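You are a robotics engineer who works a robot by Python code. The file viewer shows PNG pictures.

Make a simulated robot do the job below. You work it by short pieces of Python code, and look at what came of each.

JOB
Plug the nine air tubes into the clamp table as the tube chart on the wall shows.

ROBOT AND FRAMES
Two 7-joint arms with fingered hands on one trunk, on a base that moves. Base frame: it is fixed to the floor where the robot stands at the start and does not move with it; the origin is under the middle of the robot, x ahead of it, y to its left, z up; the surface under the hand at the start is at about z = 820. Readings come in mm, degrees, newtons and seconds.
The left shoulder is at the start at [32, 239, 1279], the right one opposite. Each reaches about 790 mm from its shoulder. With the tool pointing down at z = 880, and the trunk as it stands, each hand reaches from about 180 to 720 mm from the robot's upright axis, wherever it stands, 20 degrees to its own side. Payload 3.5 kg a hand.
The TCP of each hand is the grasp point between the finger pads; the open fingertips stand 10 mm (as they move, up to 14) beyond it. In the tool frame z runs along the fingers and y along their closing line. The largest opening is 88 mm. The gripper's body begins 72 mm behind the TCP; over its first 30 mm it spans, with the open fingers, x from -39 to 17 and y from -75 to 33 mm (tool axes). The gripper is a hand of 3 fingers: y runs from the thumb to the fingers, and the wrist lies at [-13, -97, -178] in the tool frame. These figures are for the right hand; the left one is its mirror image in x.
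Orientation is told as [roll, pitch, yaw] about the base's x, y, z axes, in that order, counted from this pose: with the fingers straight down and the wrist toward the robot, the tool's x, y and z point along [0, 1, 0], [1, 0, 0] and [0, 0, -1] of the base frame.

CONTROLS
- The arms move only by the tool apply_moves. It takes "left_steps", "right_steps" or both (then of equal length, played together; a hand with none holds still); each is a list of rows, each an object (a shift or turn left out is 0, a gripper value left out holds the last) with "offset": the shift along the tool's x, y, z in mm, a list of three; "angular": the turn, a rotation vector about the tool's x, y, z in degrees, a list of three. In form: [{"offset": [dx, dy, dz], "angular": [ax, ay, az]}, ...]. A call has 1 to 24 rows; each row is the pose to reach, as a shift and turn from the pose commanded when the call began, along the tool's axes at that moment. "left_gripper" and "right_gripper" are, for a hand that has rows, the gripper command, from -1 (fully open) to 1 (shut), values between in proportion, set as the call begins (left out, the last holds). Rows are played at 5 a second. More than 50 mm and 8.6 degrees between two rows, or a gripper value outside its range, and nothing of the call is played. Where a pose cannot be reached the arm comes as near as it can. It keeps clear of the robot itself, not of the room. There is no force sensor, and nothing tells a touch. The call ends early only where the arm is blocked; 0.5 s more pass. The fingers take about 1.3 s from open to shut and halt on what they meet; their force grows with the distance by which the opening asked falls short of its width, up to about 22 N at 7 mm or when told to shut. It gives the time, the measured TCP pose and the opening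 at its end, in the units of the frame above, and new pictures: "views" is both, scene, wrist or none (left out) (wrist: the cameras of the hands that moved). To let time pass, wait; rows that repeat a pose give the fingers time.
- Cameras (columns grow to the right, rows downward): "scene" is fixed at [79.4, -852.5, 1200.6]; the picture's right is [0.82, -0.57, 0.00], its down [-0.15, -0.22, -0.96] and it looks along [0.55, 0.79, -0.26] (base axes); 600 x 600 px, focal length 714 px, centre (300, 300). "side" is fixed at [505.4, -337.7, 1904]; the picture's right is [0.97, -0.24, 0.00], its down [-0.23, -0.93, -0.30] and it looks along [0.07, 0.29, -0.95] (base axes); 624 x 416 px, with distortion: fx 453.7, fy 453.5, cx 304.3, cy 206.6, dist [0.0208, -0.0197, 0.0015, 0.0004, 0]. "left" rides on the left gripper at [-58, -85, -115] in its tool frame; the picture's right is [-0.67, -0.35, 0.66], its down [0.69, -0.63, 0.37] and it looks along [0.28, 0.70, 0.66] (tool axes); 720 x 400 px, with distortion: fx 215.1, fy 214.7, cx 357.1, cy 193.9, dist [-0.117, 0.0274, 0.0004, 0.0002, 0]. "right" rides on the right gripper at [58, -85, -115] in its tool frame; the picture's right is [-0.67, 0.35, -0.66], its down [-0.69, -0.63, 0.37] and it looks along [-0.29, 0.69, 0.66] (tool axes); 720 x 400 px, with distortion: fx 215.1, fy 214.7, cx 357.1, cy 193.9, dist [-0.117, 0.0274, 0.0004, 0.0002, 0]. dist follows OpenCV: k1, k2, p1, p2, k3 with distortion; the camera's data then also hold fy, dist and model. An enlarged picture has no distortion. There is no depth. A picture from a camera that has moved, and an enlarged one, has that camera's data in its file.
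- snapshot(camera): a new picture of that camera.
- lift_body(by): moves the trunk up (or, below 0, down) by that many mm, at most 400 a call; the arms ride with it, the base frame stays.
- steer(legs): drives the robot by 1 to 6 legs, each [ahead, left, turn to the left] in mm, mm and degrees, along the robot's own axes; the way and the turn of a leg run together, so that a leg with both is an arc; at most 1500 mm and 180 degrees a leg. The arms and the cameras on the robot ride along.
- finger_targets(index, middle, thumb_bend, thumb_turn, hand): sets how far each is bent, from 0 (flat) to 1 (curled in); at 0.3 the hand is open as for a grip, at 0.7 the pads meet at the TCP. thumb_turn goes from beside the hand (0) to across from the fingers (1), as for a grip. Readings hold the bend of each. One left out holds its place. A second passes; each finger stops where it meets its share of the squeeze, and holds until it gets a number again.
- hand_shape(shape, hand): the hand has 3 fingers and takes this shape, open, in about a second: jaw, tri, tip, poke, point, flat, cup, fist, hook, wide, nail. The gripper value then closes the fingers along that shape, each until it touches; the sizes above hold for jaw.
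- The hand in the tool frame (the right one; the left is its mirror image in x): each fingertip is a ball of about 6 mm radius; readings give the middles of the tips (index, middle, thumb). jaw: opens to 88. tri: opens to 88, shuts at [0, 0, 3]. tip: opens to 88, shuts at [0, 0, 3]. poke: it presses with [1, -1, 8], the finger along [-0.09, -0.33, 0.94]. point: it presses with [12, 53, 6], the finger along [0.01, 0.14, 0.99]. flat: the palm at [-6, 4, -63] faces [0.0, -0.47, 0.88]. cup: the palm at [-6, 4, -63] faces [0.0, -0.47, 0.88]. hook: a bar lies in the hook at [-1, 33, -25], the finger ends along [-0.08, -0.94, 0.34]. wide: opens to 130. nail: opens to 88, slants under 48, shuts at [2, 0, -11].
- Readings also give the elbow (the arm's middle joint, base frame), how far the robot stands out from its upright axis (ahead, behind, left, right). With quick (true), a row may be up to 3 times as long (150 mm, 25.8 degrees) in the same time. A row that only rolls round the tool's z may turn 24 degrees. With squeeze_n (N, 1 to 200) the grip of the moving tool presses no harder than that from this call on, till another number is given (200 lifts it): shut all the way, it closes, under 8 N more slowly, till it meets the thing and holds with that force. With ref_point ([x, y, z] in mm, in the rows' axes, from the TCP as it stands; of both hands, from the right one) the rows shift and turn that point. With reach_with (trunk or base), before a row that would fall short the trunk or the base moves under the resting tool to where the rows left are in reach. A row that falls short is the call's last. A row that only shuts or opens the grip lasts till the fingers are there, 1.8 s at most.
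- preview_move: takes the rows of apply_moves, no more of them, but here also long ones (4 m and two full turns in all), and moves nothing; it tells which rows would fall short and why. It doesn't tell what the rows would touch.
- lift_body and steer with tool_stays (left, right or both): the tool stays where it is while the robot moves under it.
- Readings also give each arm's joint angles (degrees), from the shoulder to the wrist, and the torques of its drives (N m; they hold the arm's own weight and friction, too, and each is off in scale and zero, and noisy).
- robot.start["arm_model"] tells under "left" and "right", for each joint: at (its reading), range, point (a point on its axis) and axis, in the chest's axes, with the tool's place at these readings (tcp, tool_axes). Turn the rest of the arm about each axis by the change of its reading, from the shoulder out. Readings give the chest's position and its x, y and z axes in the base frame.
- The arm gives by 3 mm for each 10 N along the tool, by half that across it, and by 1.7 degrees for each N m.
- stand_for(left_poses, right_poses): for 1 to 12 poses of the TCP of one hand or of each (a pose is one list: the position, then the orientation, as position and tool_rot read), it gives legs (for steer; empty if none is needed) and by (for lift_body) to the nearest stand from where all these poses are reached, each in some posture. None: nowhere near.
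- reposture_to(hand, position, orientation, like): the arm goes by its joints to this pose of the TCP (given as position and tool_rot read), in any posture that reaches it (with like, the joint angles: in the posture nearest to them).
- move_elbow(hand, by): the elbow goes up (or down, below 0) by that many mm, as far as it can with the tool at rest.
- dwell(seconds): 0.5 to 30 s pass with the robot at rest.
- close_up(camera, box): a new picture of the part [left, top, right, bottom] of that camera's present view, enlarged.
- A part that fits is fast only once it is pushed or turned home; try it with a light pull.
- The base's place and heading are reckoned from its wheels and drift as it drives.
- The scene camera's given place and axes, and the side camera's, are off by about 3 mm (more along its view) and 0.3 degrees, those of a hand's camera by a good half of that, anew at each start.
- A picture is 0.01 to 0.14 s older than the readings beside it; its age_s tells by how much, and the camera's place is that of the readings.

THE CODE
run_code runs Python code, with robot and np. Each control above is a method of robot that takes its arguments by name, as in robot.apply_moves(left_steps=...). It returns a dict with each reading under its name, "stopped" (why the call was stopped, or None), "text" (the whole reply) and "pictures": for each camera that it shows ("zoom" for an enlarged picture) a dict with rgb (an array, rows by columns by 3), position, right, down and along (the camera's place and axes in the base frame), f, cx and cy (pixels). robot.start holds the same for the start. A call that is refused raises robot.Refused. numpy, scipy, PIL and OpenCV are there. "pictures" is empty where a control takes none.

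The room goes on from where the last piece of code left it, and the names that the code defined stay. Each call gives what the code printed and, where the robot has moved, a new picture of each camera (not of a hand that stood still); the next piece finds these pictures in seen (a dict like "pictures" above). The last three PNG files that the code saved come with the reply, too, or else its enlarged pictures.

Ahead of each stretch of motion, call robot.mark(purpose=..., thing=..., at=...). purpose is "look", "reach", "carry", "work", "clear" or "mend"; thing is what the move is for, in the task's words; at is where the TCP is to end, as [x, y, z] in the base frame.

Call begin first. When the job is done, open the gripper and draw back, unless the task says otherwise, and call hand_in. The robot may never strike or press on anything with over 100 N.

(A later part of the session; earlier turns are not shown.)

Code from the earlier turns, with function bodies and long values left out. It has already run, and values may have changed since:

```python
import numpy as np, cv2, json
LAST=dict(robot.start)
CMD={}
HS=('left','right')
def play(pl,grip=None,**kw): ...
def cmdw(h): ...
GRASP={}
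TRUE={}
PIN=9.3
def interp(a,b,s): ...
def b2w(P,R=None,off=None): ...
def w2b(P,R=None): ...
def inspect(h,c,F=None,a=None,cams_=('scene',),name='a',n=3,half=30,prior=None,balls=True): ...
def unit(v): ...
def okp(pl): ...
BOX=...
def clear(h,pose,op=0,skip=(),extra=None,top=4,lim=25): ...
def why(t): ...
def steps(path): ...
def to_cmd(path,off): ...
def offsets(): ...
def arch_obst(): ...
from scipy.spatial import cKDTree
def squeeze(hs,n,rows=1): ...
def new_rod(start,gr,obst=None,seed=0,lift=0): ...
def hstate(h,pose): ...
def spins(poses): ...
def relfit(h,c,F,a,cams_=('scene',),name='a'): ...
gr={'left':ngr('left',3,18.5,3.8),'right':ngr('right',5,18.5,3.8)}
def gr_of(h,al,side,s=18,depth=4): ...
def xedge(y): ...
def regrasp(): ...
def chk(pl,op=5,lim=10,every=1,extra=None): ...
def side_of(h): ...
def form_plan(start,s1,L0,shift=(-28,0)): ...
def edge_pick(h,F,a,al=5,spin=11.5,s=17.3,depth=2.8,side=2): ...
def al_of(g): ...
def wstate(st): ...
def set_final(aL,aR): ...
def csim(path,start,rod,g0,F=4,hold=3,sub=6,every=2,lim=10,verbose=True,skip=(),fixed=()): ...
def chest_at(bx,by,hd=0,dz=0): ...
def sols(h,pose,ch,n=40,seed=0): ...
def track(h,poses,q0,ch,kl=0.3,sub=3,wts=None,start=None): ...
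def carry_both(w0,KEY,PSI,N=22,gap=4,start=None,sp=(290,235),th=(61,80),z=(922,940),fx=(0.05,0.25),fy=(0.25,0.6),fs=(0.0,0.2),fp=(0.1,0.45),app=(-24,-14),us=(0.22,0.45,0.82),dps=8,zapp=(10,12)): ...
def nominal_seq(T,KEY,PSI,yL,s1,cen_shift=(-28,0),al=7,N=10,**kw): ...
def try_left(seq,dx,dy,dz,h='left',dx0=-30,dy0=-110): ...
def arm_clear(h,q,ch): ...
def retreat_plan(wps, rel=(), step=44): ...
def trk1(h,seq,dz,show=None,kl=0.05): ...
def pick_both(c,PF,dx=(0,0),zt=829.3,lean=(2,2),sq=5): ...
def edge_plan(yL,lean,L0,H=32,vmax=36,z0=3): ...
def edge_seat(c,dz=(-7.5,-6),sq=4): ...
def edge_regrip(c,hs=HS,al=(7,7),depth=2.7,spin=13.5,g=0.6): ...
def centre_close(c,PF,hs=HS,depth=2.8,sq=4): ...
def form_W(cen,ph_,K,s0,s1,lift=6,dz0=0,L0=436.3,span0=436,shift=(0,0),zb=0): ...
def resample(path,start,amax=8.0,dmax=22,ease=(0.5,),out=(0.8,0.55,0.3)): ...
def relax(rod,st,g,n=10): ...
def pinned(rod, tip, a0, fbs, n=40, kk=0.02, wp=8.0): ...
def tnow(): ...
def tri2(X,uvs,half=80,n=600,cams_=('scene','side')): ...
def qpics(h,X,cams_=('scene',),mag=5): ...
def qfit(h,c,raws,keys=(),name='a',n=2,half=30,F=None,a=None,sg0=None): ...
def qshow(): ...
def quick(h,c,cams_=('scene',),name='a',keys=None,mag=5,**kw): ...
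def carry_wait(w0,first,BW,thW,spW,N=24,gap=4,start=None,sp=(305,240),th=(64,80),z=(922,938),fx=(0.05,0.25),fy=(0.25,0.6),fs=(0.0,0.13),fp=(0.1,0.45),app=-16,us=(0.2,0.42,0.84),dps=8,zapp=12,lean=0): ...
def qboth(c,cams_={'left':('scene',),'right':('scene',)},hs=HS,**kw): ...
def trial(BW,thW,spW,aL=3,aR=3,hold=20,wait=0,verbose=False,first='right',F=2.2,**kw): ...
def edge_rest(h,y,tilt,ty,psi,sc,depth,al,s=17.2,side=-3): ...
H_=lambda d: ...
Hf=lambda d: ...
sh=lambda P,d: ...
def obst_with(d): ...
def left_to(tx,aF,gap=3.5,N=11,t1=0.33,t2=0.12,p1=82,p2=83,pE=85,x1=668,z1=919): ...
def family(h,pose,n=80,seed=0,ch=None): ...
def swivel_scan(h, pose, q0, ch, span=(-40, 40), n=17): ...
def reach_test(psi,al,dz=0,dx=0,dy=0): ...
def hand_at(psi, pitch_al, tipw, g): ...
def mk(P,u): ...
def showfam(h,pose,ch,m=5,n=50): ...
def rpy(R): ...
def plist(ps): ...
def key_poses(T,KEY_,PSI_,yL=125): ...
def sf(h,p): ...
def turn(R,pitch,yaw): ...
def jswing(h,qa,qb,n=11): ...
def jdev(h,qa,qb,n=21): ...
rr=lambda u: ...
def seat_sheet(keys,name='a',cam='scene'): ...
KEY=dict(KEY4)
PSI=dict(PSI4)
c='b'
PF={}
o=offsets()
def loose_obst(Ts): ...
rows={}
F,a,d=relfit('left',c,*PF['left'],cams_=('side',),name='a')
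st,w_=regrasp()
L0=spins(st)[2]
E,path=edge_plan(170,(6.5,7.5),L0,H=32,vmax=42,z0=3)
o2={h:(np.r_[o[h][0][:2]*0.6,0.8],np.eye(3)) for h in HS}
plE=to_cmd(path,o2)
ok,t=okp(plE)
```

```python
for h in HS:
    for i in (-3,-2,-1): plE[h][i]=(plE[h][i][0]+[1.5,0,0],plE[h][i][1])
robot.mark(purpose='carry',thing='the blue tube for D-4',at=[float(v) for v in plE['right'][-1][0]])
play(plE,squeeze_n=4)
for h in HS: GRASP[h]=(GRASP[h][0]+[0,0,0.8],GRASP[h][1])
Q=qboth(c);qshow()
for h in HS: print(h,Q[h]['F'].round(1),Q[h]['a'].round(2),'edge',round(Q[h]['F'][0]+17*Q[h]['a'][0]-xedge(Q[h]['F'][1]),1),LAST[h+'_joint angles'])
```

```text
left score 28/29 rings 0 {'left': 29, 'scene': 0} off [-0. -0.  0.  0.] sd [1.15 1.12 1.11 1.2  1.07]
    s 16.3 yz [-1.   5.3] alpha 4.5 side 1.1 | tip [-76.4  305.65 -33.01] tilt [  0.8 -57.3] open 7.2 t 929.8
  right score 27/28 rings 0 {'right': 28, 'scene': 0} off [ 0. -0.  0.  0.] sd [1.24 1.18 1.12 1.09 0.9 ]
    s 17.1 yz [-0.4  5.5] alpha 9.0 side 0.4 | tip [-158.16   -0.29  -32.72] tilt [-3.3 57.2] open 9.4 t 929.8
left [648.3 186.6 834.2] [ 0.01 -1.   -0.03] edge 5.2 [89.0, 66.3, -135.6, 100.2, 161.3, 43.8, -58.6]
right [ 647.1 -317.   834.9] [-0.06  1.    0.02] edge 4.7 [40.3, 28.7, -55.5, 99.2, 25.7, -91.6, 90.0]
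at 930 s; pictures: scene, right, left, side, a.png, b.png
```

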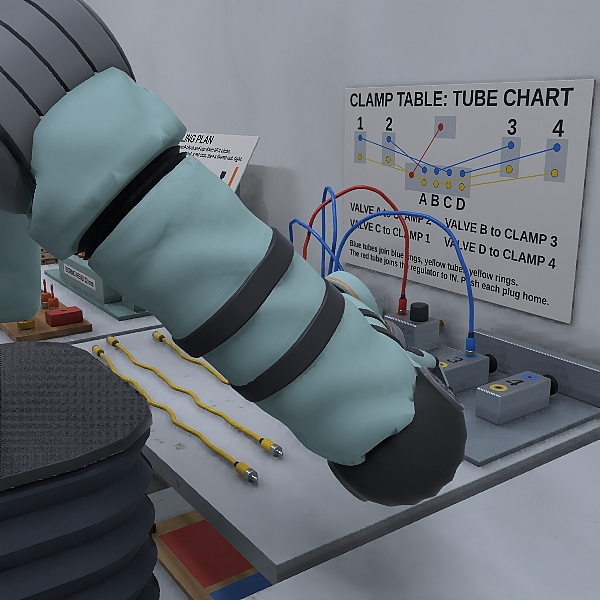

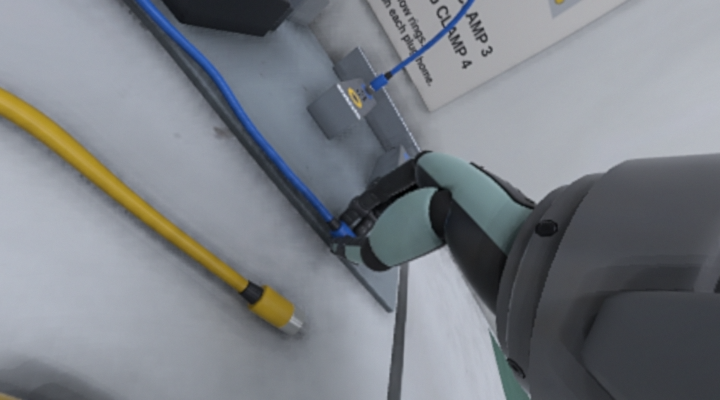

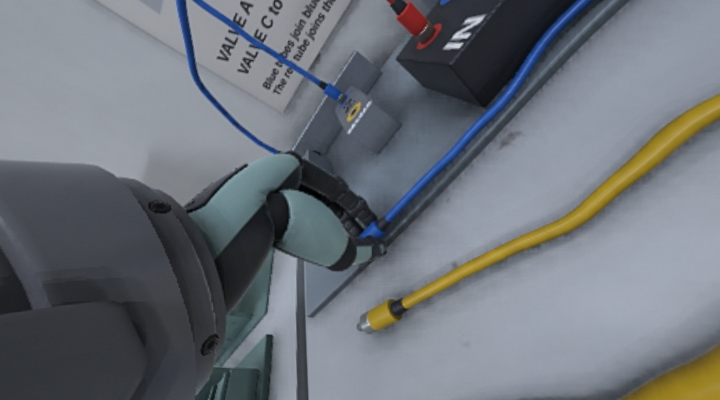

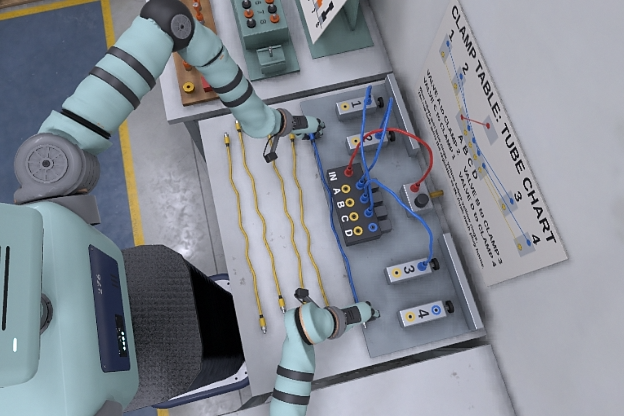

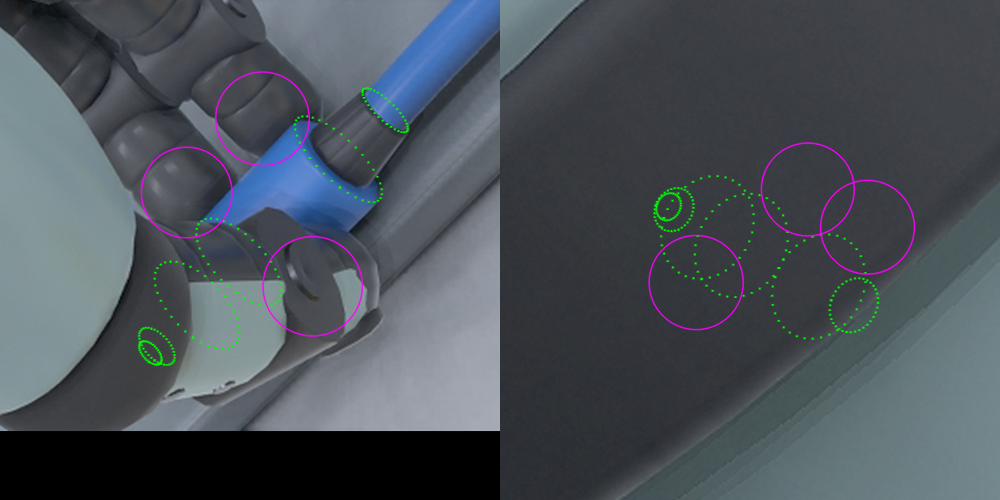

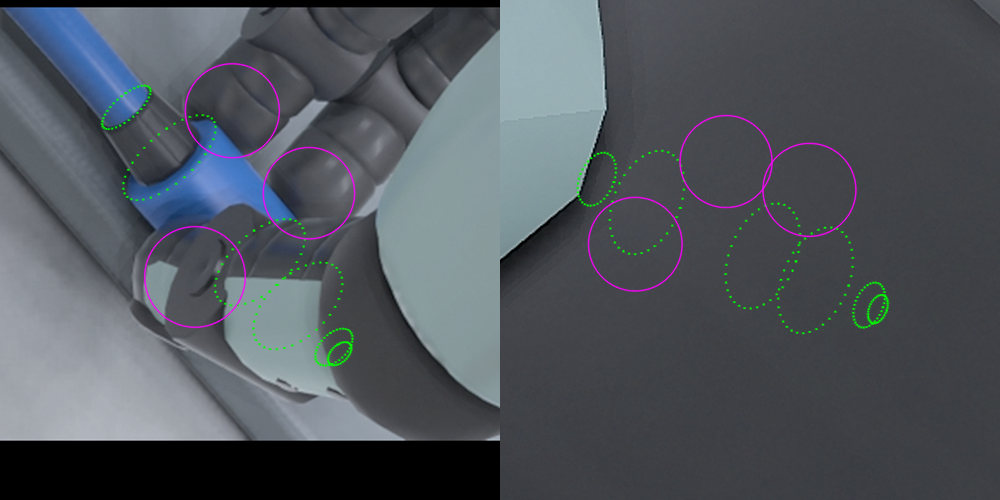

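```python
for h,nm in zip(HS,'ab'):
    PF[h]=inspect(h,c,cams_=('side',),name=nm);print(LAST[h+'_fingertips'],'edge',round(PF[h][0][0]+17*PF[h][1][0]-xedge(PF[h][0][1]),1))
o=offsets();print(o['left'][0],o['right'][0])
def seat_pose(h,depth,al,spin,inn=None,G=None):
    P,R=TRUE[h];Ft,at=GRASP[h];s0=-Ft[0]/at[0];G=P+R@(Ft+at*s0) if G is None else G.copy();a=unit((R@at)*[0.6,1,0]);G[2]=833.9
    if inn is not None: G[0]=xedge(G[1])+inn
    return edge_pick(h,G-s0*a,a,al=al,spin=spin,s=s0,depth=depth,side=side_of(h)*0.6)
for h in HS:
    for spin in (12,15.5,18): print(h,spin,[(x[0],x[1][:3],x[2][:3]) for x in clear(h,seat_pose(h,2.8,9,spin,inn=4.5),op=1,top=4,lim=5)])
```

```text
pnp left 3 d [ 0.21 -1.34  0.32 -0.03  0.01 -0.01] rms 0.24
  left score 44/55 {'left': 29, 'side': 26} off [ 0.12 -0.17 -0.01 -0.02] sd [0.26 0.41 0.77 0.18 0.21]
    F [648.37 185.5  834.46] a [ 0.02 -1.   -0.03] | s at TCP 16.4 yz [-1.07  5.34] alpha 4.6 side 1.2
[[-4.4, 9.4, 2.8], [9.2, 9.2, 2.9], [-0.1, -11.9, 3.2]] edge 5.3
  pnp right 1 d [-0.16  0.   -1.06 -0.01  0.01  0.  ] rms 0.14
  right score 24/27 {'right': 25, 'side': 2} off [-0.04  0.07  0.02 -0.01] sd [0.79 0.65 0.89 0.83 0.64]
    F [ 647.14 -318.07  833.78] a [-0.01  1.   -0.02] | s at TCP 18.1 yz [0.39 6.53] alpha 6.3 side 2.5
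[[5.1, 9.9, 3.0], [-9.0, 8.9, 3.0], [0.1, -11.1, 2.0]] edge 5.5
[-0.95  0.29  0.82] [2.38 1.15 0.78]
left 12 [(-0.8, 'ind', 'pla'), (1.3, 'mid', 'pla'), (2.5, 'thu', 'pla'), (3.6, 'thu', 'tab')]
left 15.5 [(0.0, 'ind', 'pla'), (2.0, 'thu', 'pla'), (2.1, 'mid', 'pla'), (2.9, 'thu', 'tab')]
left 18 [(0.6, 'ind', 'pla'), (1.7, 'thu', 'pla'), (2.4, 'thu', 'tab'), (2.7, 'mid', 'pla')]
right 12 [(-0.8, 'ind', 'pla'), (1.4, 'mid', 'pla'), (3.6, 'thu', 'tab'), (4.0, 'thu', 'pla')]
right 15.5 [(-0.0, 'ind', 'pla'), (2.2, 'mid', 'pla'), (2.9, 'thu', 'tab'), (3.6, 'thu', 'pla')]
right 18 [(0.6, 'ind', 'pla'), (2.4, 'thu', 'tab'), (2.7, 'mid', 'pla'), (3.3, 'thu', 'pla')]
at 930 s; pictures: a.png, b.png
```

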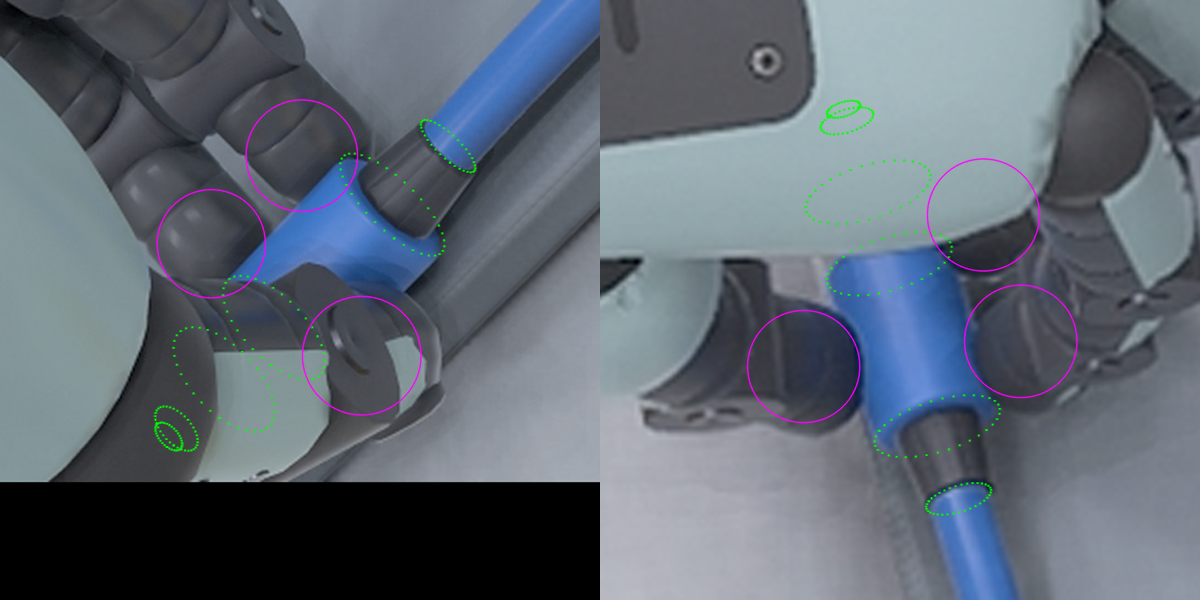

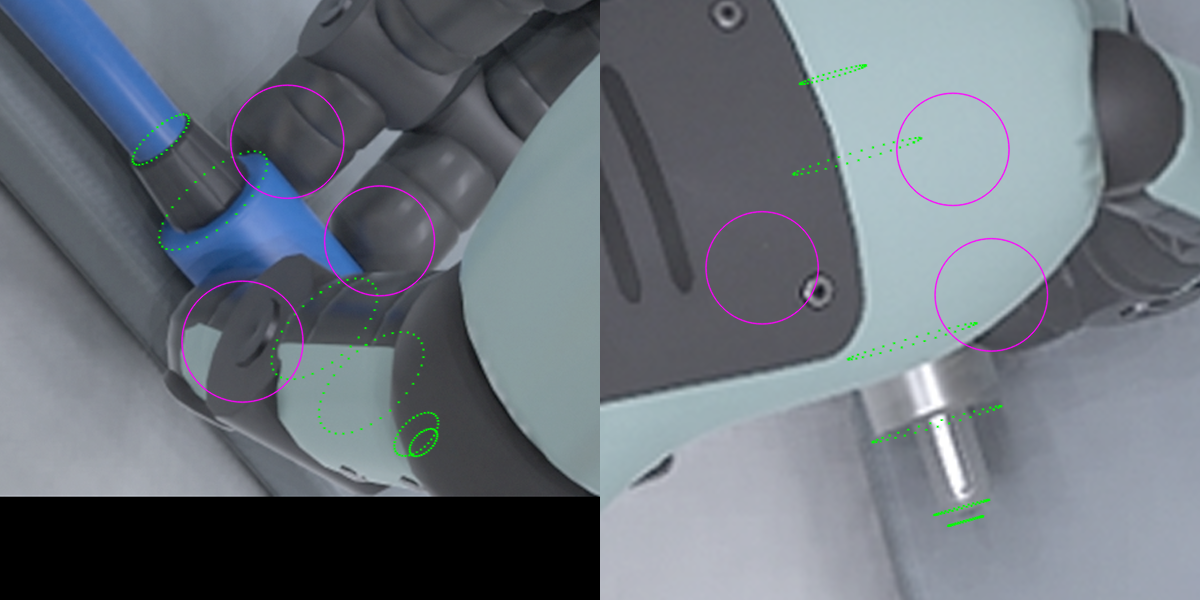

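```python
def seat_rows(al=(9,9),spin=16,deep=-2.4,end=3.2,inn=4.5,hs=HS):
    rows={}
    for h,l in zip(HS,al):
        if h not in hs: continue
        ox=np.r_[np.clip(o[h][0][:2],-2,2)*0.85,0.8];c0=cmdw(h);S=lambda d:(lambda p:(p[0]+ox,p[1]))(seat_pose(h,d,l,spin,inn=inn))
        p=S(4.0);rows[h]=[w2b(*interp(c0,p,0.6))]+[w2b(*S(d)) for d in (1.2,deep+0.6,deep,(deep+end)/2,end)]
    return rows
rows=seat_rows();ok,t=okp(rows);print(why(t),[[ (b2w(*p)[0]-cmdw(h)[0]).round(1).tolist() for p in rows[h]] for h in HS])
if ok:
    robot.mark(purpose='work',thing='seat the plugs in the fingers',at=[float(v) for v in rows['right'][-1][0]])
    play(rows,squeeze_n=4)
    for h,nm in zip(HS,'ab'):
        GRASP[h]=gr_of(h,8,1,17,3.3);PF[h]=inspect(h,c,cams_=('side',),name=nm);print(LAST[h+'_fingertips'],'edge',round(PF[h][0][0]+17*PF[h][1][0]-xedge(PF[h][0][1]),1),offsets()[h][0])
```

```text
ok [[[-0.7, -0.2, -0.9], [-0.4, 0.2, -4.2], [0.4, 0.6, -7.0], [0.6, 0.7, -7.6], [-0.2, 0.3, -5.0], [-0.9, -0.2, -2.3]], [[-0.2, -0.1, -1.0], [0.5, -0.6, -4.3], [1.3, -1.0, -7.2], [1.5, -1.1, -7.8], [0.7, -0.7, -5.1], [-0.1, -0.2, -2.4]]]
  pnp left 1 d [ 0.34  0.61  0.87 -0.02 -0.01  0.02] rms 0.15
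  left score 42/55 {'left': 29, 'side': 26} off [-0.32  0.35  0.05  0.04] sd [0.25 0.39 0.71 0.21 0.21]
    F [646.27 186.6  833.68] a [ 0.05 -1.    0.04] | s at TCP 17.0 yz [0.08 3.29] alpha 10.3 side 3.8
[[-4.4, 9.4, 2.8], [9.2, 9.2, 2.9], [-0.8, -12.6, 2.4]] edge 3.9 [ 0.53 -0.49  0.47]
  pnp right 0 d [0. 0. 0. 0. 0. 0.] rms None
  right score 27/34 {'right': 28, 'side': 6} off [-0.13 -0.23  0.01  0.03] sd [0.95 0.28 0.76 0.74 0.49]
    F [ 649.17 -317.33  832.99] a [-0.05  1.    0.05] | s at TCP 17.6 yz [-0.51  2.82] alpha 12.1 side -0.0
[[5.1, 9.2, 3.0], [-10.0, 9.1, 2.9], [-0.9, -11.9, 3.5]] edge 6.9 [-0.58  1.    1.32]
at 931 s; pictures: scene, right, left, side, a.png, b.png
```

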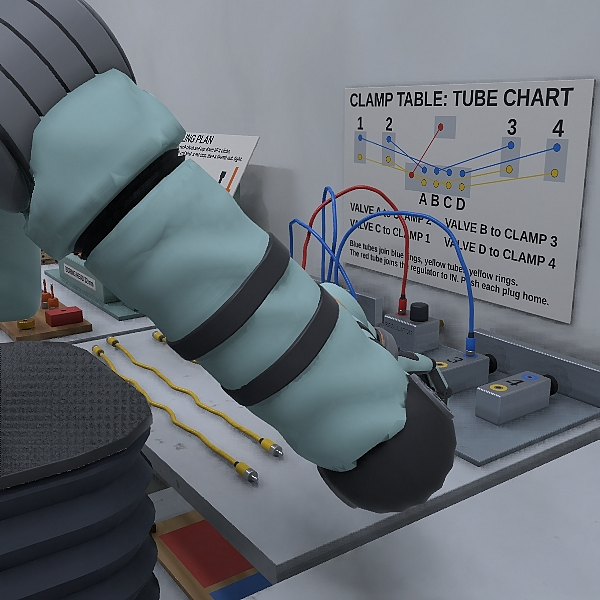

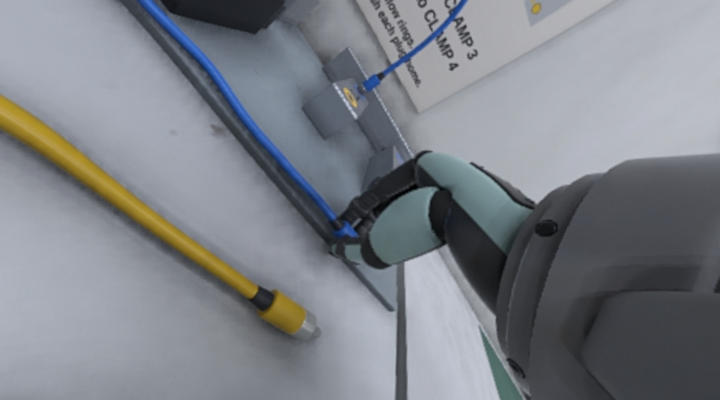

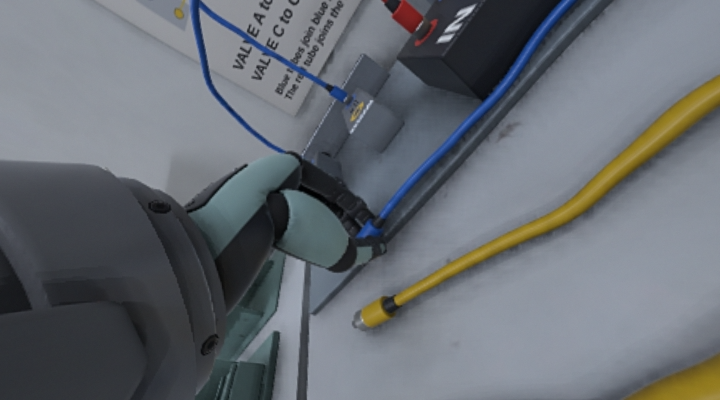

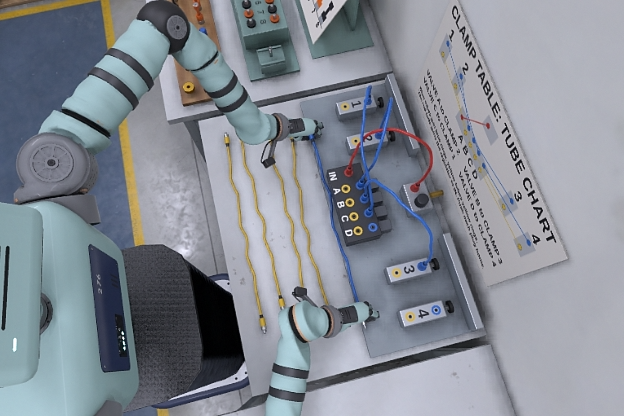

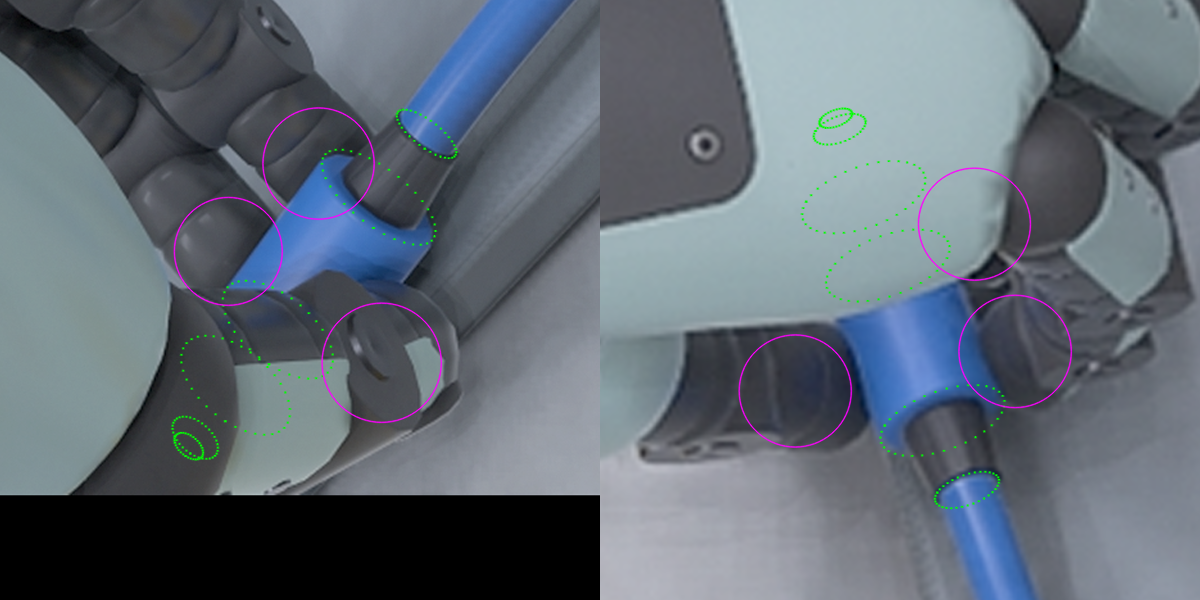

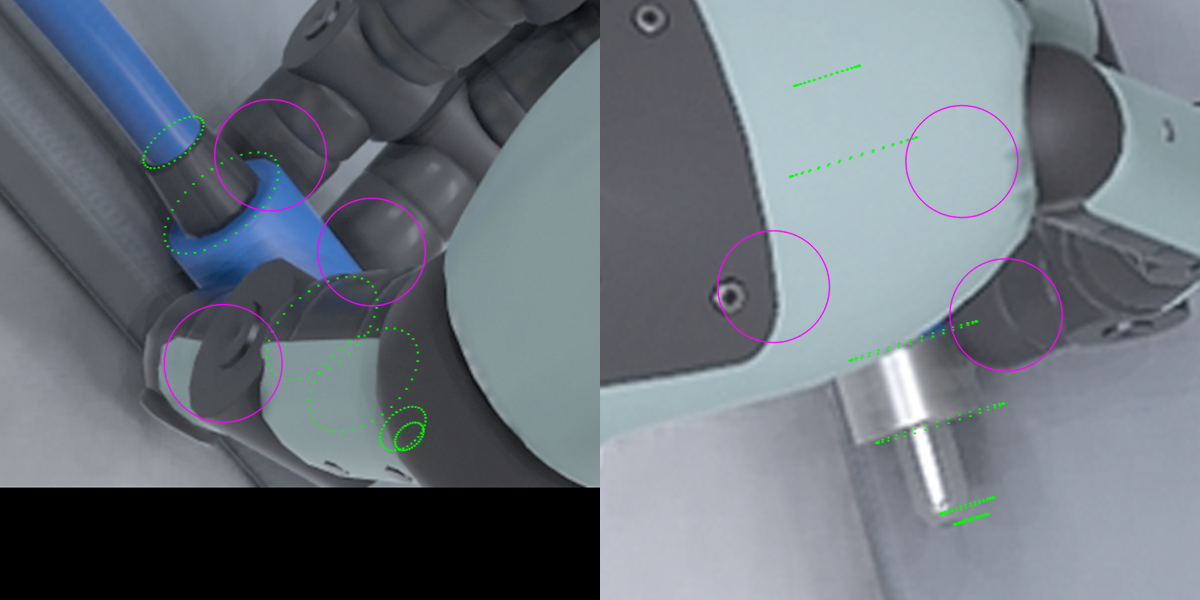

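```python
TRUE['right']=(TRUE['right'][0]+[-2.3,0,0.6],TRUE['right'][1])
start,w_=regrasp();print(np.round(w_,1),spins(start)[2]);off=offsets();OB=arch_obst()
g0={h:GRASP[h] for h in HS};rod0=new_rod(start,g0,obst=OB)
for s1 in (20,30):
    p1,w0=form_plan(start,s1,L0=436,shift=(-26,-25));p1={h:p1[h][1:] for h in HS};pl1=to_cmd(p1,off)
    ok,t=okp(pl1);print(s1,why(t),steps({h:[CMD[h]]+pl1[h] for h in HS}));chk(pl1,op=2,lim=6)
    g1,rod1,o1=csim(p1,start,rod0,g0,hold=2,every=13)
    st1={h:p1[h][-1] for h in HS};gnow=dict(g1);set_final(al_of(g1['left'])+1,al_of(g1['right'])+1);w0n=w0
    pc=resample(carry_both(w0,KEY,PSI,N=50,start=st1,fs=(0.15,0.4),th=(62,80),us=(0.22,0.45,0.82),sp=(305,245)),st1)
    g2,rod2,o2=csim(pc,st1,rod1,gnow,hold=10,sub=3,every=5);print(len(pc['left']),[why(okp({h:pl1[h][1::2]+[pl1[h][-1]]+to_cmd(pc,off)[h]+[w2b(pc[h][-1][0]-[0,0,26],pc[h][-1][1])]})[1]) for h in HS])
    gr.update(g0)
```

```text
[   0.   648.1  152.7  835.   645.3 -283.4  835.1    2.3    2.6   16.    15.8] 436.0883761831297
20 ok {'left': (np.float64(13.9), np.float64(7.0)), 'right': (np.float64(7.9), np.float64(6.9))}
  left []
  right []
13 L al +0.0 tw +0.1 sd -0.7 a= 6.7 | R al +0.0 tw +0.1 sd +0.6 a= 8.9 | mid [635. -91. 973.] gap 73 [] []
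 5 L al +1.1 tw +0.2 sd -0.5 a= 7.8 | R al +0.9 tw +0.3 sd +0.3 a=10.1 | mid [ 637. -126. 1069.] gap 78 [] []
10 L al -0.4 tw +0.5 sd +0.6 a= 8.6 | R al -0.4 tw +0.6 sd -0.9 a=11.1 | mid [ 681. -181. 1098.] gap 68 [] []
15 L al -1.6 tw +0.6 sd +2.4 a= 8.9 | R al -1.6 tw +0.5 sd -2.8 a=11.7 | mid [ 758. -214. 1081.] gap 33 [] []
20 L al -1.0 tw -0.1 sd +2.5 a= 9.3 | R al -1.1 tw -0.2 sd -2.5 a=12.3 | mid [ 763. -220. 1073.] gap 30 [(5.5, 'middle', 'plug Cb')] []
25 L al -1.0 tw -0.3 sd +2.6 a= 9.7 | R al -1.1 tw -0.5 sd -2.6 a=13.0 | mid [ 760. -221. 1073.] gap 31 [(5.5, 'middle', 'plug Cb')] []
27 L al -1.0 tw -0.4 sd +2.7 a= 9.9 | R al -1.1 tw -0.6 sd -2.7 a=13.3 | mid [ 759. -221. 1073.] gap 31 [(5.5, 'middle', 'plug Cb')] []
17 ['r23 other arm 7.0', 'ok']
30 ok {'left': (np.float64(13.9), np.float64(7.0)), 'right': (np.float64(7.9), np.float64(7.0))}
  left []
  right []
13 L al -0.3 tw +0.1 sd -0.9 a= 6.5 | R al -0.3 tw +0.1 sd +0.8 a= 8.7 | mid [639. -91. 974.] gap 71 [] []
 5 L al +1.0 tw +0.1 sd -0.8 a= 7.5 | R al +0.8 tw +0.2 sd +0.5 a= 9.8 | mid [ 638. -126. 1070.] gap 78 [] []
10 L al -0.3 tw +0.3 sd +0.5 a= 8.3 | R al -0.4 tw +0.4 sd -0.8 a=10.8 | mid [ 681. -182. 1099.] gap 68 [] []
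15 L al -1.6 tw +0.4 sd +2.3 a= 8.6 | R al -1.5 tw +0.3 sd -2.7 a=11.4 | mid [ 757. -215. 1082.] gap 33 [] []
20 L al -1.0 tw -0.1 sd +2.4 a= 8.9 | R al -1.1 tw -0.3 sd -2.4 a=12.0 | mid [ 763. -219. 1074.] gap 30 [(5.5, 'middle', 'plug Cb')] []
25 L al -1.0 tw -0.3 sd +2.6 a= 9.3 | R al -1.1 tw -0.5 sd -2.5 a=12.6 | mid [ 761. -221. 1073.] gap 31 [(5.5, 'middle', 'plug Cb')] []
27 L al -1.0 tw -0.3 sd +2.6 a= 9.5 | R al -1.1 tw -0.5 sd -2.6 a=12.9 | mid [ 760. -221. 1073.] gap 31 [(5.5, 'middle', 'plug Cb')] []
17 ['r23 other arm 6.0', 'ok']
at 931 s; pictures: scene, side
```

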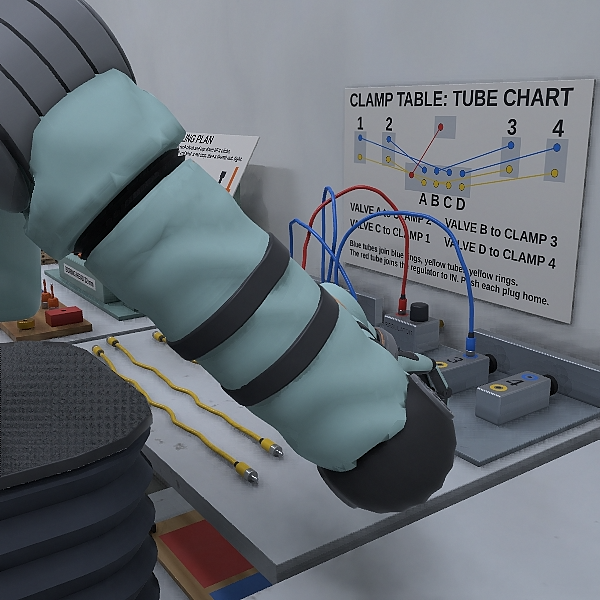

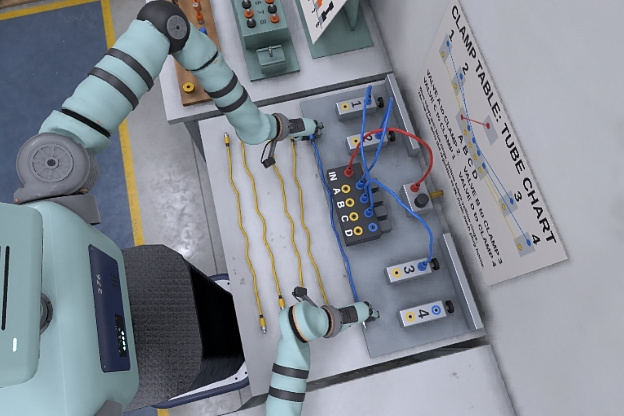

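```python
plc=to_cmd(pc,off)
ok2,t2=okp({h:pl1[h][1::2]+[pl1[h][-1]]+plc[h]+[w2b(pc[h][-1][0]-[0,0,26],pc[h][-1][1])] for h in HS});print(t2[:200])
if ok2:
    robot.mark(purpose='carry',thing='the blue tube for D-4',at=[float(v) for v in pl1['right'][-1][0]])
    play(pl1,squeeze_n=4)
    for h in HS: GRASP[h]=(g1[h][0]+[0,0,0.7],g1[h][1])
    Q=qboth(c,{'left':('scene','side'),'right':('scene','side')});qshow()
```

```text
every row is in reach
  left score 75/88 rings 0 {'left': 29, 'scene': 33, 'side': 26} off [ 0.2 -0.4 -0.1  0.   0.  -0. ] sd [0.18 0.24 0.25 0.13 0.09]
    s 17.0 yz [-0.9  2.1] alpha 8.2 side 4.3 | tip [-102.83  234.23  -26.8 ] tilt [  1.3 -40.4] open 10.8 t 933.8
  right score 68/79 rings 0 {'right': 27, 'scene': 19, 'side': 33} off [ 0.  -1.1 -0.   0.1  0.   0. ] sd [0.18 0.17 0.25 0.12 0.12]
    s 17.4 yz [-0.8  1.9] alpha 10.0 side 3.1 | tip [-187.25   20.11  -28.61] tilt [ 3.9 39.3] open 7.9 t 933.8
at 934 s; pictures: scene, right, left, side, a.png, b.png
```

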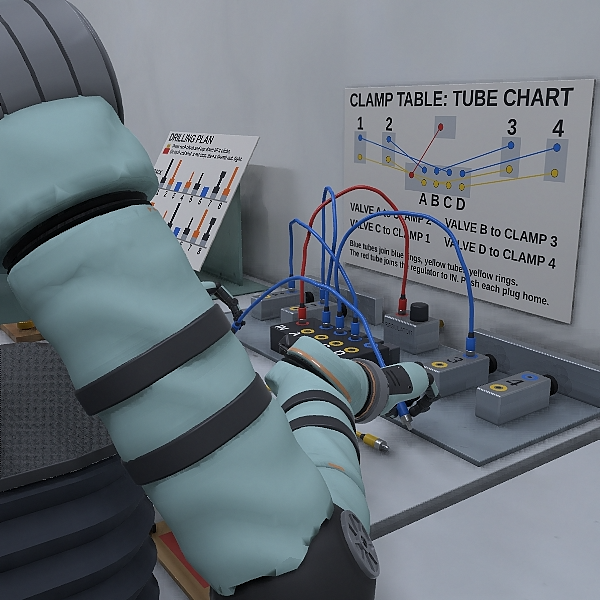

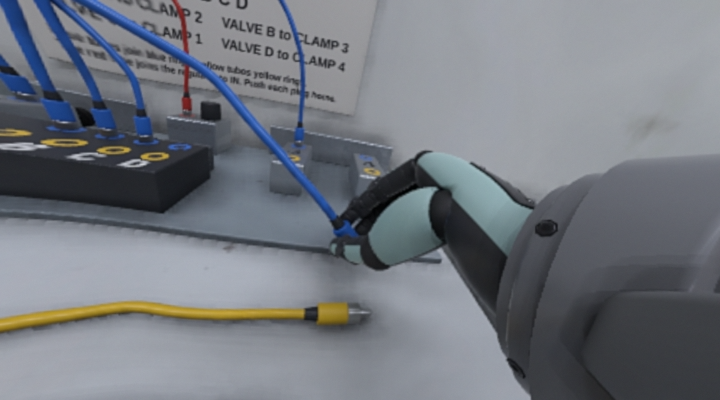

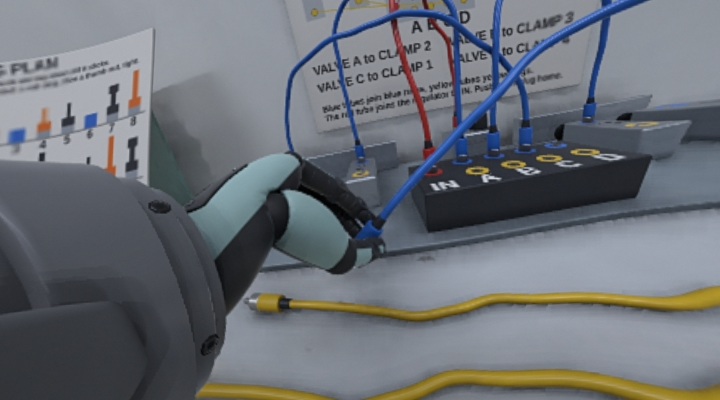

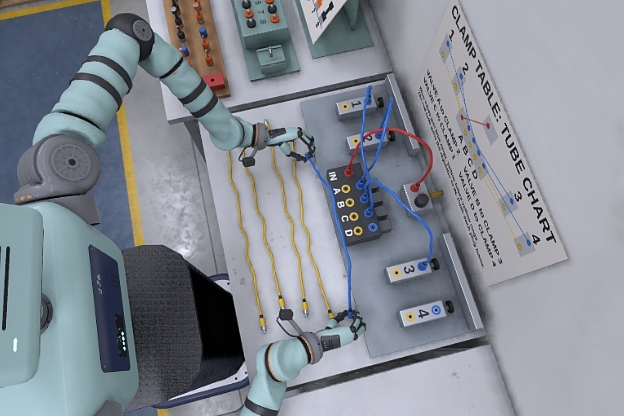

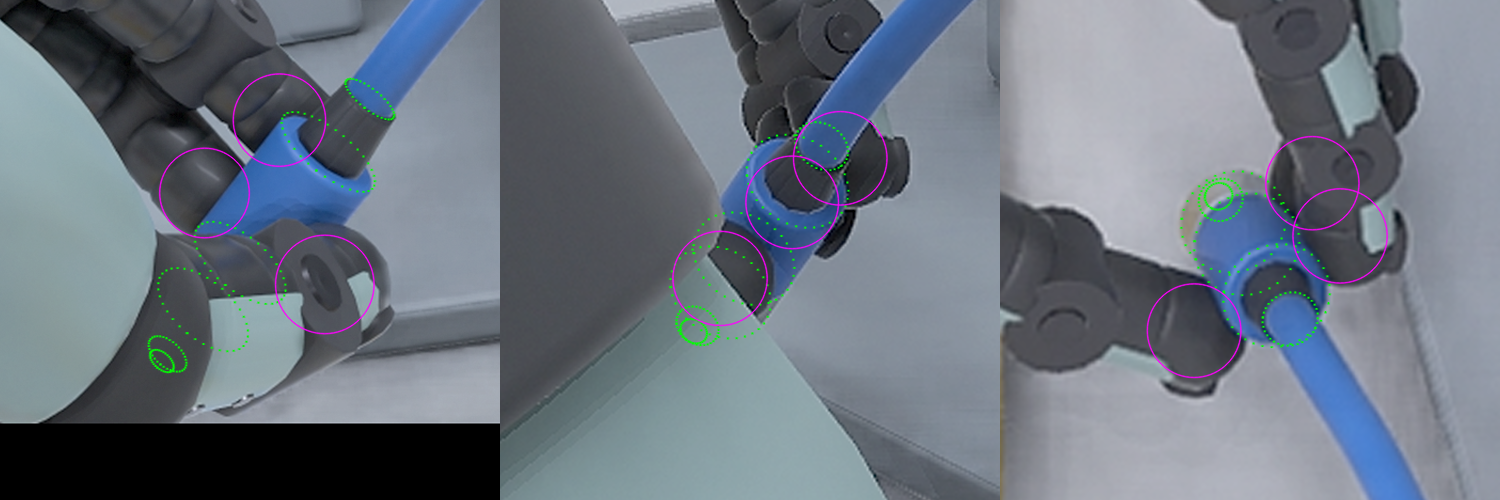

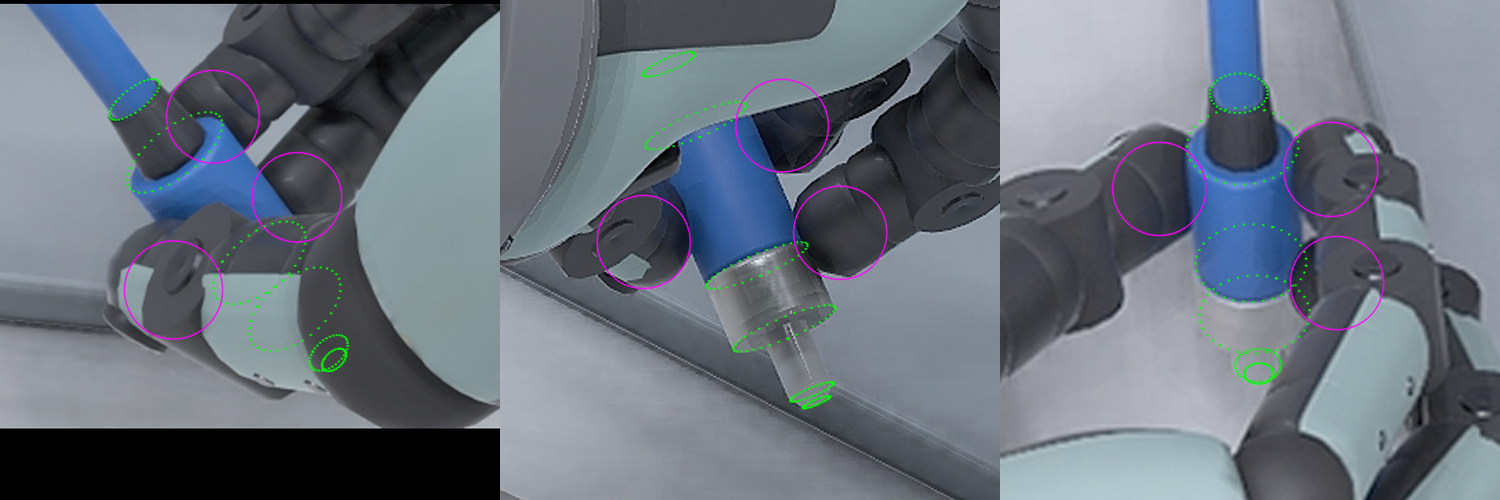

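```python
for h,nm in zip(HS,'ab'): inspect(h,c,name=nm,cams_=('scene','side'));print(LAST[h+'_fingertips'],LAST[h+'_joint angles'],LAST[h+'_elbow'])
st2,w2=regrasp();gnow=dict(gr);off=offsets();print(np.round(w2,1),off['left'][0],off['right'][0])
```

```text
pnp left 10 d [-0.14  0.41 -0.44  0.04  0.01 -0.08] rms 0.32
  left score 73/88 {'left': 29, 'scene': 33, 'side': 26} off [-0.09  0.04 -0.   -0.08  0.04  0.12] sd [0.17 0.16 0.18 0.13 0.09]
    F [622.   118.   847.13] a [ 0.02 -0.7   0.71] | s at TCP 17.1 yz [-0.93  2.13] alpha 8.3 side 4.2
[[-4.4, 9.4, 2.8], [9.2, 9.2, 2.9], [0.0, -11.8, 2.6]] [50.7, 76.7, -96.1, 105.1, 113.2, 49.6, -13.3] [311.0, 299.7, 1163.1]
  pnp right 10 d [-0.7  -0.37 -0.79 -0.01 -0.   -0.05] rms 0.29
  right score 66/77 {'right': 27, 'scene': 16, 'side': 34} off [ 0.22  0.05 -0.08  0.01  0.06 -0.19] sd [0.17 0.14 0.19 0.12 0.12]
    F [ 619.23 -299.52  845.58] a [0.06 0.68 0.73] | s at TCP 17.5 yz [-0.77  2.1 ] alpha 10.3 side 2.9
[[5.1, 9.2, 3.0], [-10.0, 9.1, 2.9], [-0.9, -11.9, 3.5]] [19.1, 30.5, -46.2, 109.2, -9.2, -61.0, 120.0] [267.1, -575.2, 952.0]
[   0.   622.6   94.   871.2  621.4 -276.2  870.3   45.2   46.5   30.1   30.4] [-1.32  0.06 -0.54] [0.23 1.75 1.14]
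at 934 s; pictures: a.png, b.png
```

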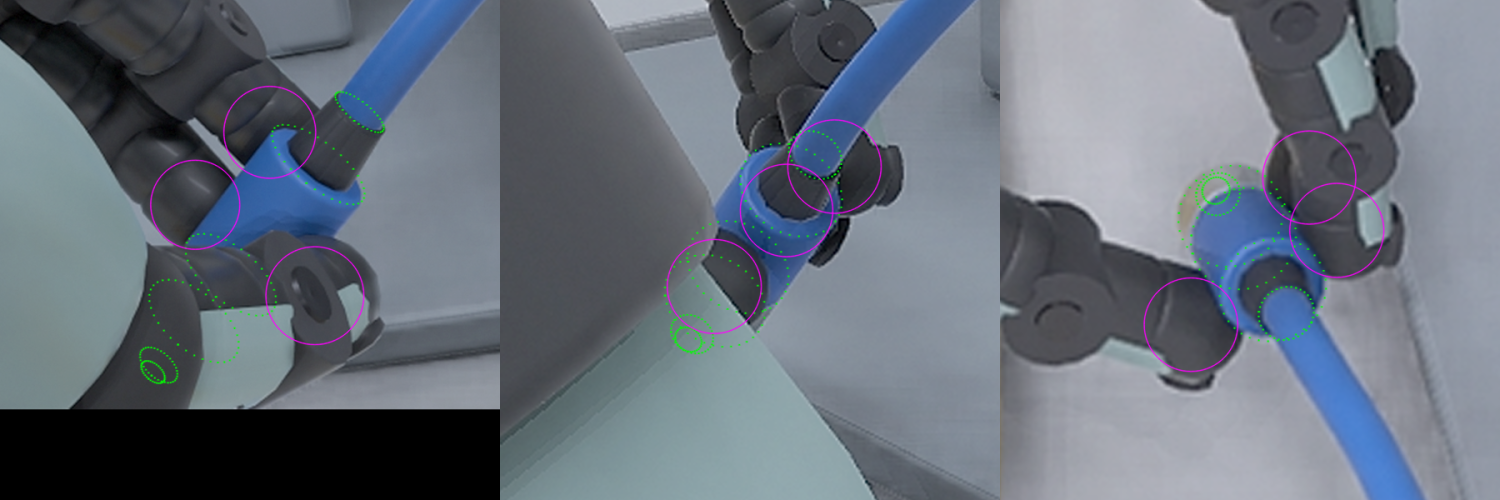

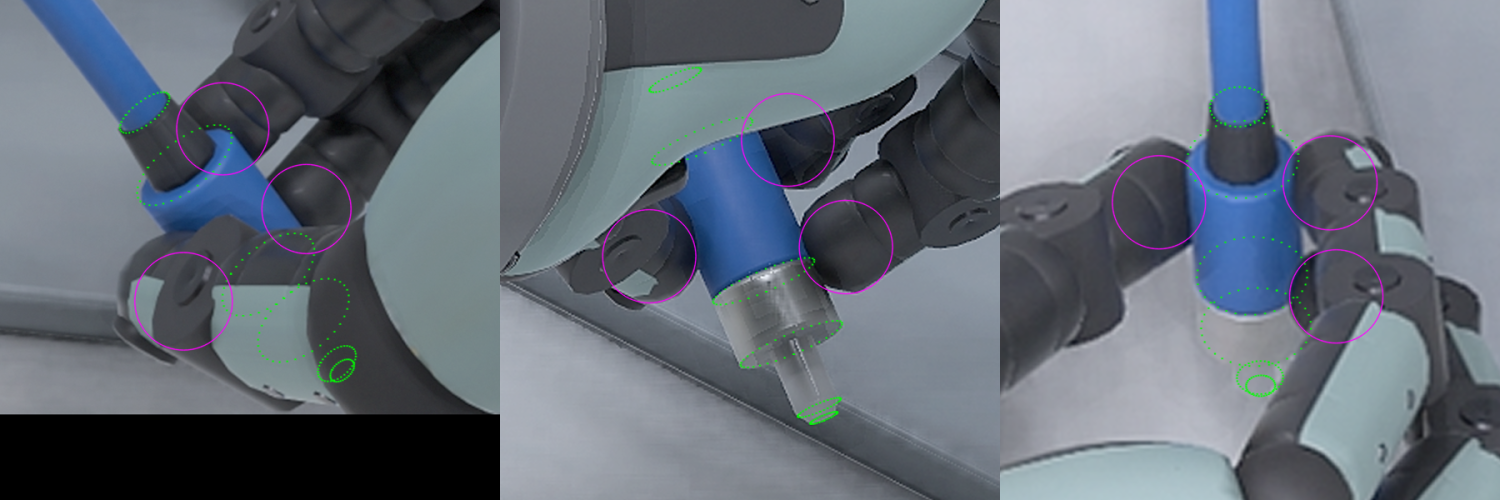

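```python
st1=st2;w0n=wstate(st2);rod1=relax(rod1,st2,gnow)
def tboth(aL,aR,verbose=False,hold=5,dmax=28,gap=4,**kw):
    set_final(aL,aR);pc=resample(carry_both(w0n,KEY,PSI,N=50,start=st1,gap=gap,**kw),st1,amax=8.2,dmax=dmax,out=(0.75,0.45,0.2));g2,rod2,o2=csim(pc,st1,rod1,gnow,hold=hold,sub=3,every=3,verbose=verbose);n=len(pc['left']);T=cKDTree(OB)
    print(kw,'rows',n,'arrive %.1f %.1f mom %.1f %.1f | +1s %.1f %.1f mid'%(al_of(o2[n-1]['g']['left']),al_of(o2[n-1]['g']['right']),o2[n-1]['al']['left'],o2[n-1]['al']['right'],al_of(g2['left']),al_of(g2['right'])),rod2.P[12].round(),'gap %.0f'%min(T.query(o['P'])[0].min()-6 for o in o2),'max mom %.1f'%max(abs(o['al'][h]) for o in o2 for h in HS))
    return pc,o2[min(n+1,len(o2)-1)]['g'],rod2
for th,sp,fs in (((62,80),(305,245),(0.15,0.4)),((68,88),(310,255),(0.1,0.3)),((70,90),(320,270),(0.05,0.25)),((72,92),(330,280),(0.05,0.2))):
    pc,g2,rod2=tboth(7,8,th=th,sp=sp,fs=fs,us=(0.22,0.45,0.82))
```

```text
{'th': (62, 80), 'sp': (305, 245), 'fs': (0.15, 0.4), 'us': (0.22, 0.45, 0.82)} rows 14 arrive 10.0 12.4 mom -1.0 -1.2 | +1s 10.6 13.1 mid [ 753. -223. 1072.] gap 30 max mom 1.7
{'th': (68, 88), 'sp': (310, 255), 'fs': (0.1, 0.3), 'us': (0.22, 0.45, 0.82)} rows 14 arrive 7.8 10.2 mom -1.1 -1.3 | +1s 8.1 10.6 mid [ 763. -220. 1074.] gap 27 max mom 4.3
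{'th': (70, 90), 'sp': (320, 270), 'fs': (0.05, 0.25), 'us': (0.22, 0.45, 0.82)} rows 14 arrive 6.4 8.8 mom -1.2 -1.4 | +1s 6.5 9.0 mid [ 769. -218. 1074.] gap 24 max mom 6.2
{'th': (72, 92), 'sp': (330, 280), 'fs': (0.05, 0.2), 'us': (0.22, 0.45, 0.82)} rows 14 arrive 5.2 7.5 mom -1.2 -1.5 | +1s 5.1 7.6 mid [ 774. -216. 1074.] gap 20 max mom 7.7
at 934 s; pictures: none, as the robot has not moved
```

```python
pc,g2,rod2=tboth(6.5,8.8,th=(70,90),sp=(320,270),fs=(0.05,0.25),us=(0.22,0.45,0.82),verbose=True,hold=1)
off={'left':(np.array([-0.3,0.3,0.4]),off['left'][1]),'right':(np.array([1.6,2.2,0.6]),off['right'][1])}
pl2=to_cmd(pc,off);ok,t=okp({h:pl2[h]+[w2b(pc[h][-1][0]-[0,0,26],pc[h][-1][1])] for h in HS});print(why(t),steps({h:[CMD[h]]+pl2[h] for h in HS}));chk(pl2,op=2,lim=12)
def tipclear(pc,g):
    for h in pc:
        out=[]
        for P,R in pc[h]:
            tip=P+R@(g[h][0]-PIN*g[h][1]);d=min(np.linalg.norm(np.maximum(np.maximum(np.array(lo)-tip,tip-np.array(hi)),0)) for lo,hi in BOX.values());out.append(int(round(d)))
        print(' tip',h,out)
tipclear(pc,g2)
```

```text
3 L al -3.9 tw +0.0 sd +2.2 a= 7.9 | R al -4.0 tw -0.2 sd -2.4 a=10.0 | mid [ 633. -110. 1038.] gap 75 [] []
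 6 L al -5.9 tw +0.2 sd +4.1 a= 6.9 | R al -6.1 tw -0.1 sd -4.4 a= 9.1 | mid [ 651. -147. 1079.] gap 82 [] []
 9 L al -1.9 tw +0.4 sd +1.3 a= 6.3 | R al -1.6 tw +0.6 sd -1.7 a= 8.7 | mid [ 706. -194. 1087.] gap 59 [] []
12 L al -1.2 tw +0.9 sd +1.4 a= 6.3 | R al -1.1 tw +1.0 sd -1.7 a= 8.9 | mid [ 768. -212. 1080.] gap 27 [] []
15 L al -1.2 tw +0.3 sd +1.9 a= 6.3 | R al -1.2 tw +0.2 sd -1.9 a= 9.0 | mid [ 772. -216. 1074.] gap 25 [(4.0, 'middle', 'plug Cb')] []
{'th': (70, 90), 'sp': (320, 270), 'fs': (0.05, 0.25), 'us': (0.22, 0.45, 0.82)} rows 14 arrive 6.3 8.9 mom -1.2 -1.3 | +1s 6.3 9.0 mid [ 772. -216. 1074.] gap 23 max mom 6.1
ok {'left': (np.float64(27.1), np.float64(8.0)), 'right': (np.float64(27.4), np.float64(7.7))}
  left [(11, (11.8, 'middle', 'plug Cb')), (12, (4.7, 'middle', 'plug Cb')), (13, (2.5, 'middle', 'plug Cb'))]
  right []
 tip left [28, 39, 39, 36, 37, 38, 36, 30, 25, 21, 16, 10, 6, 4]
 tip right [26, 37, 48, 55, 61, 66, 57, 36, 26, 23, 18, 11, 6, 4]
at 934 s; pictures: scene, side
```

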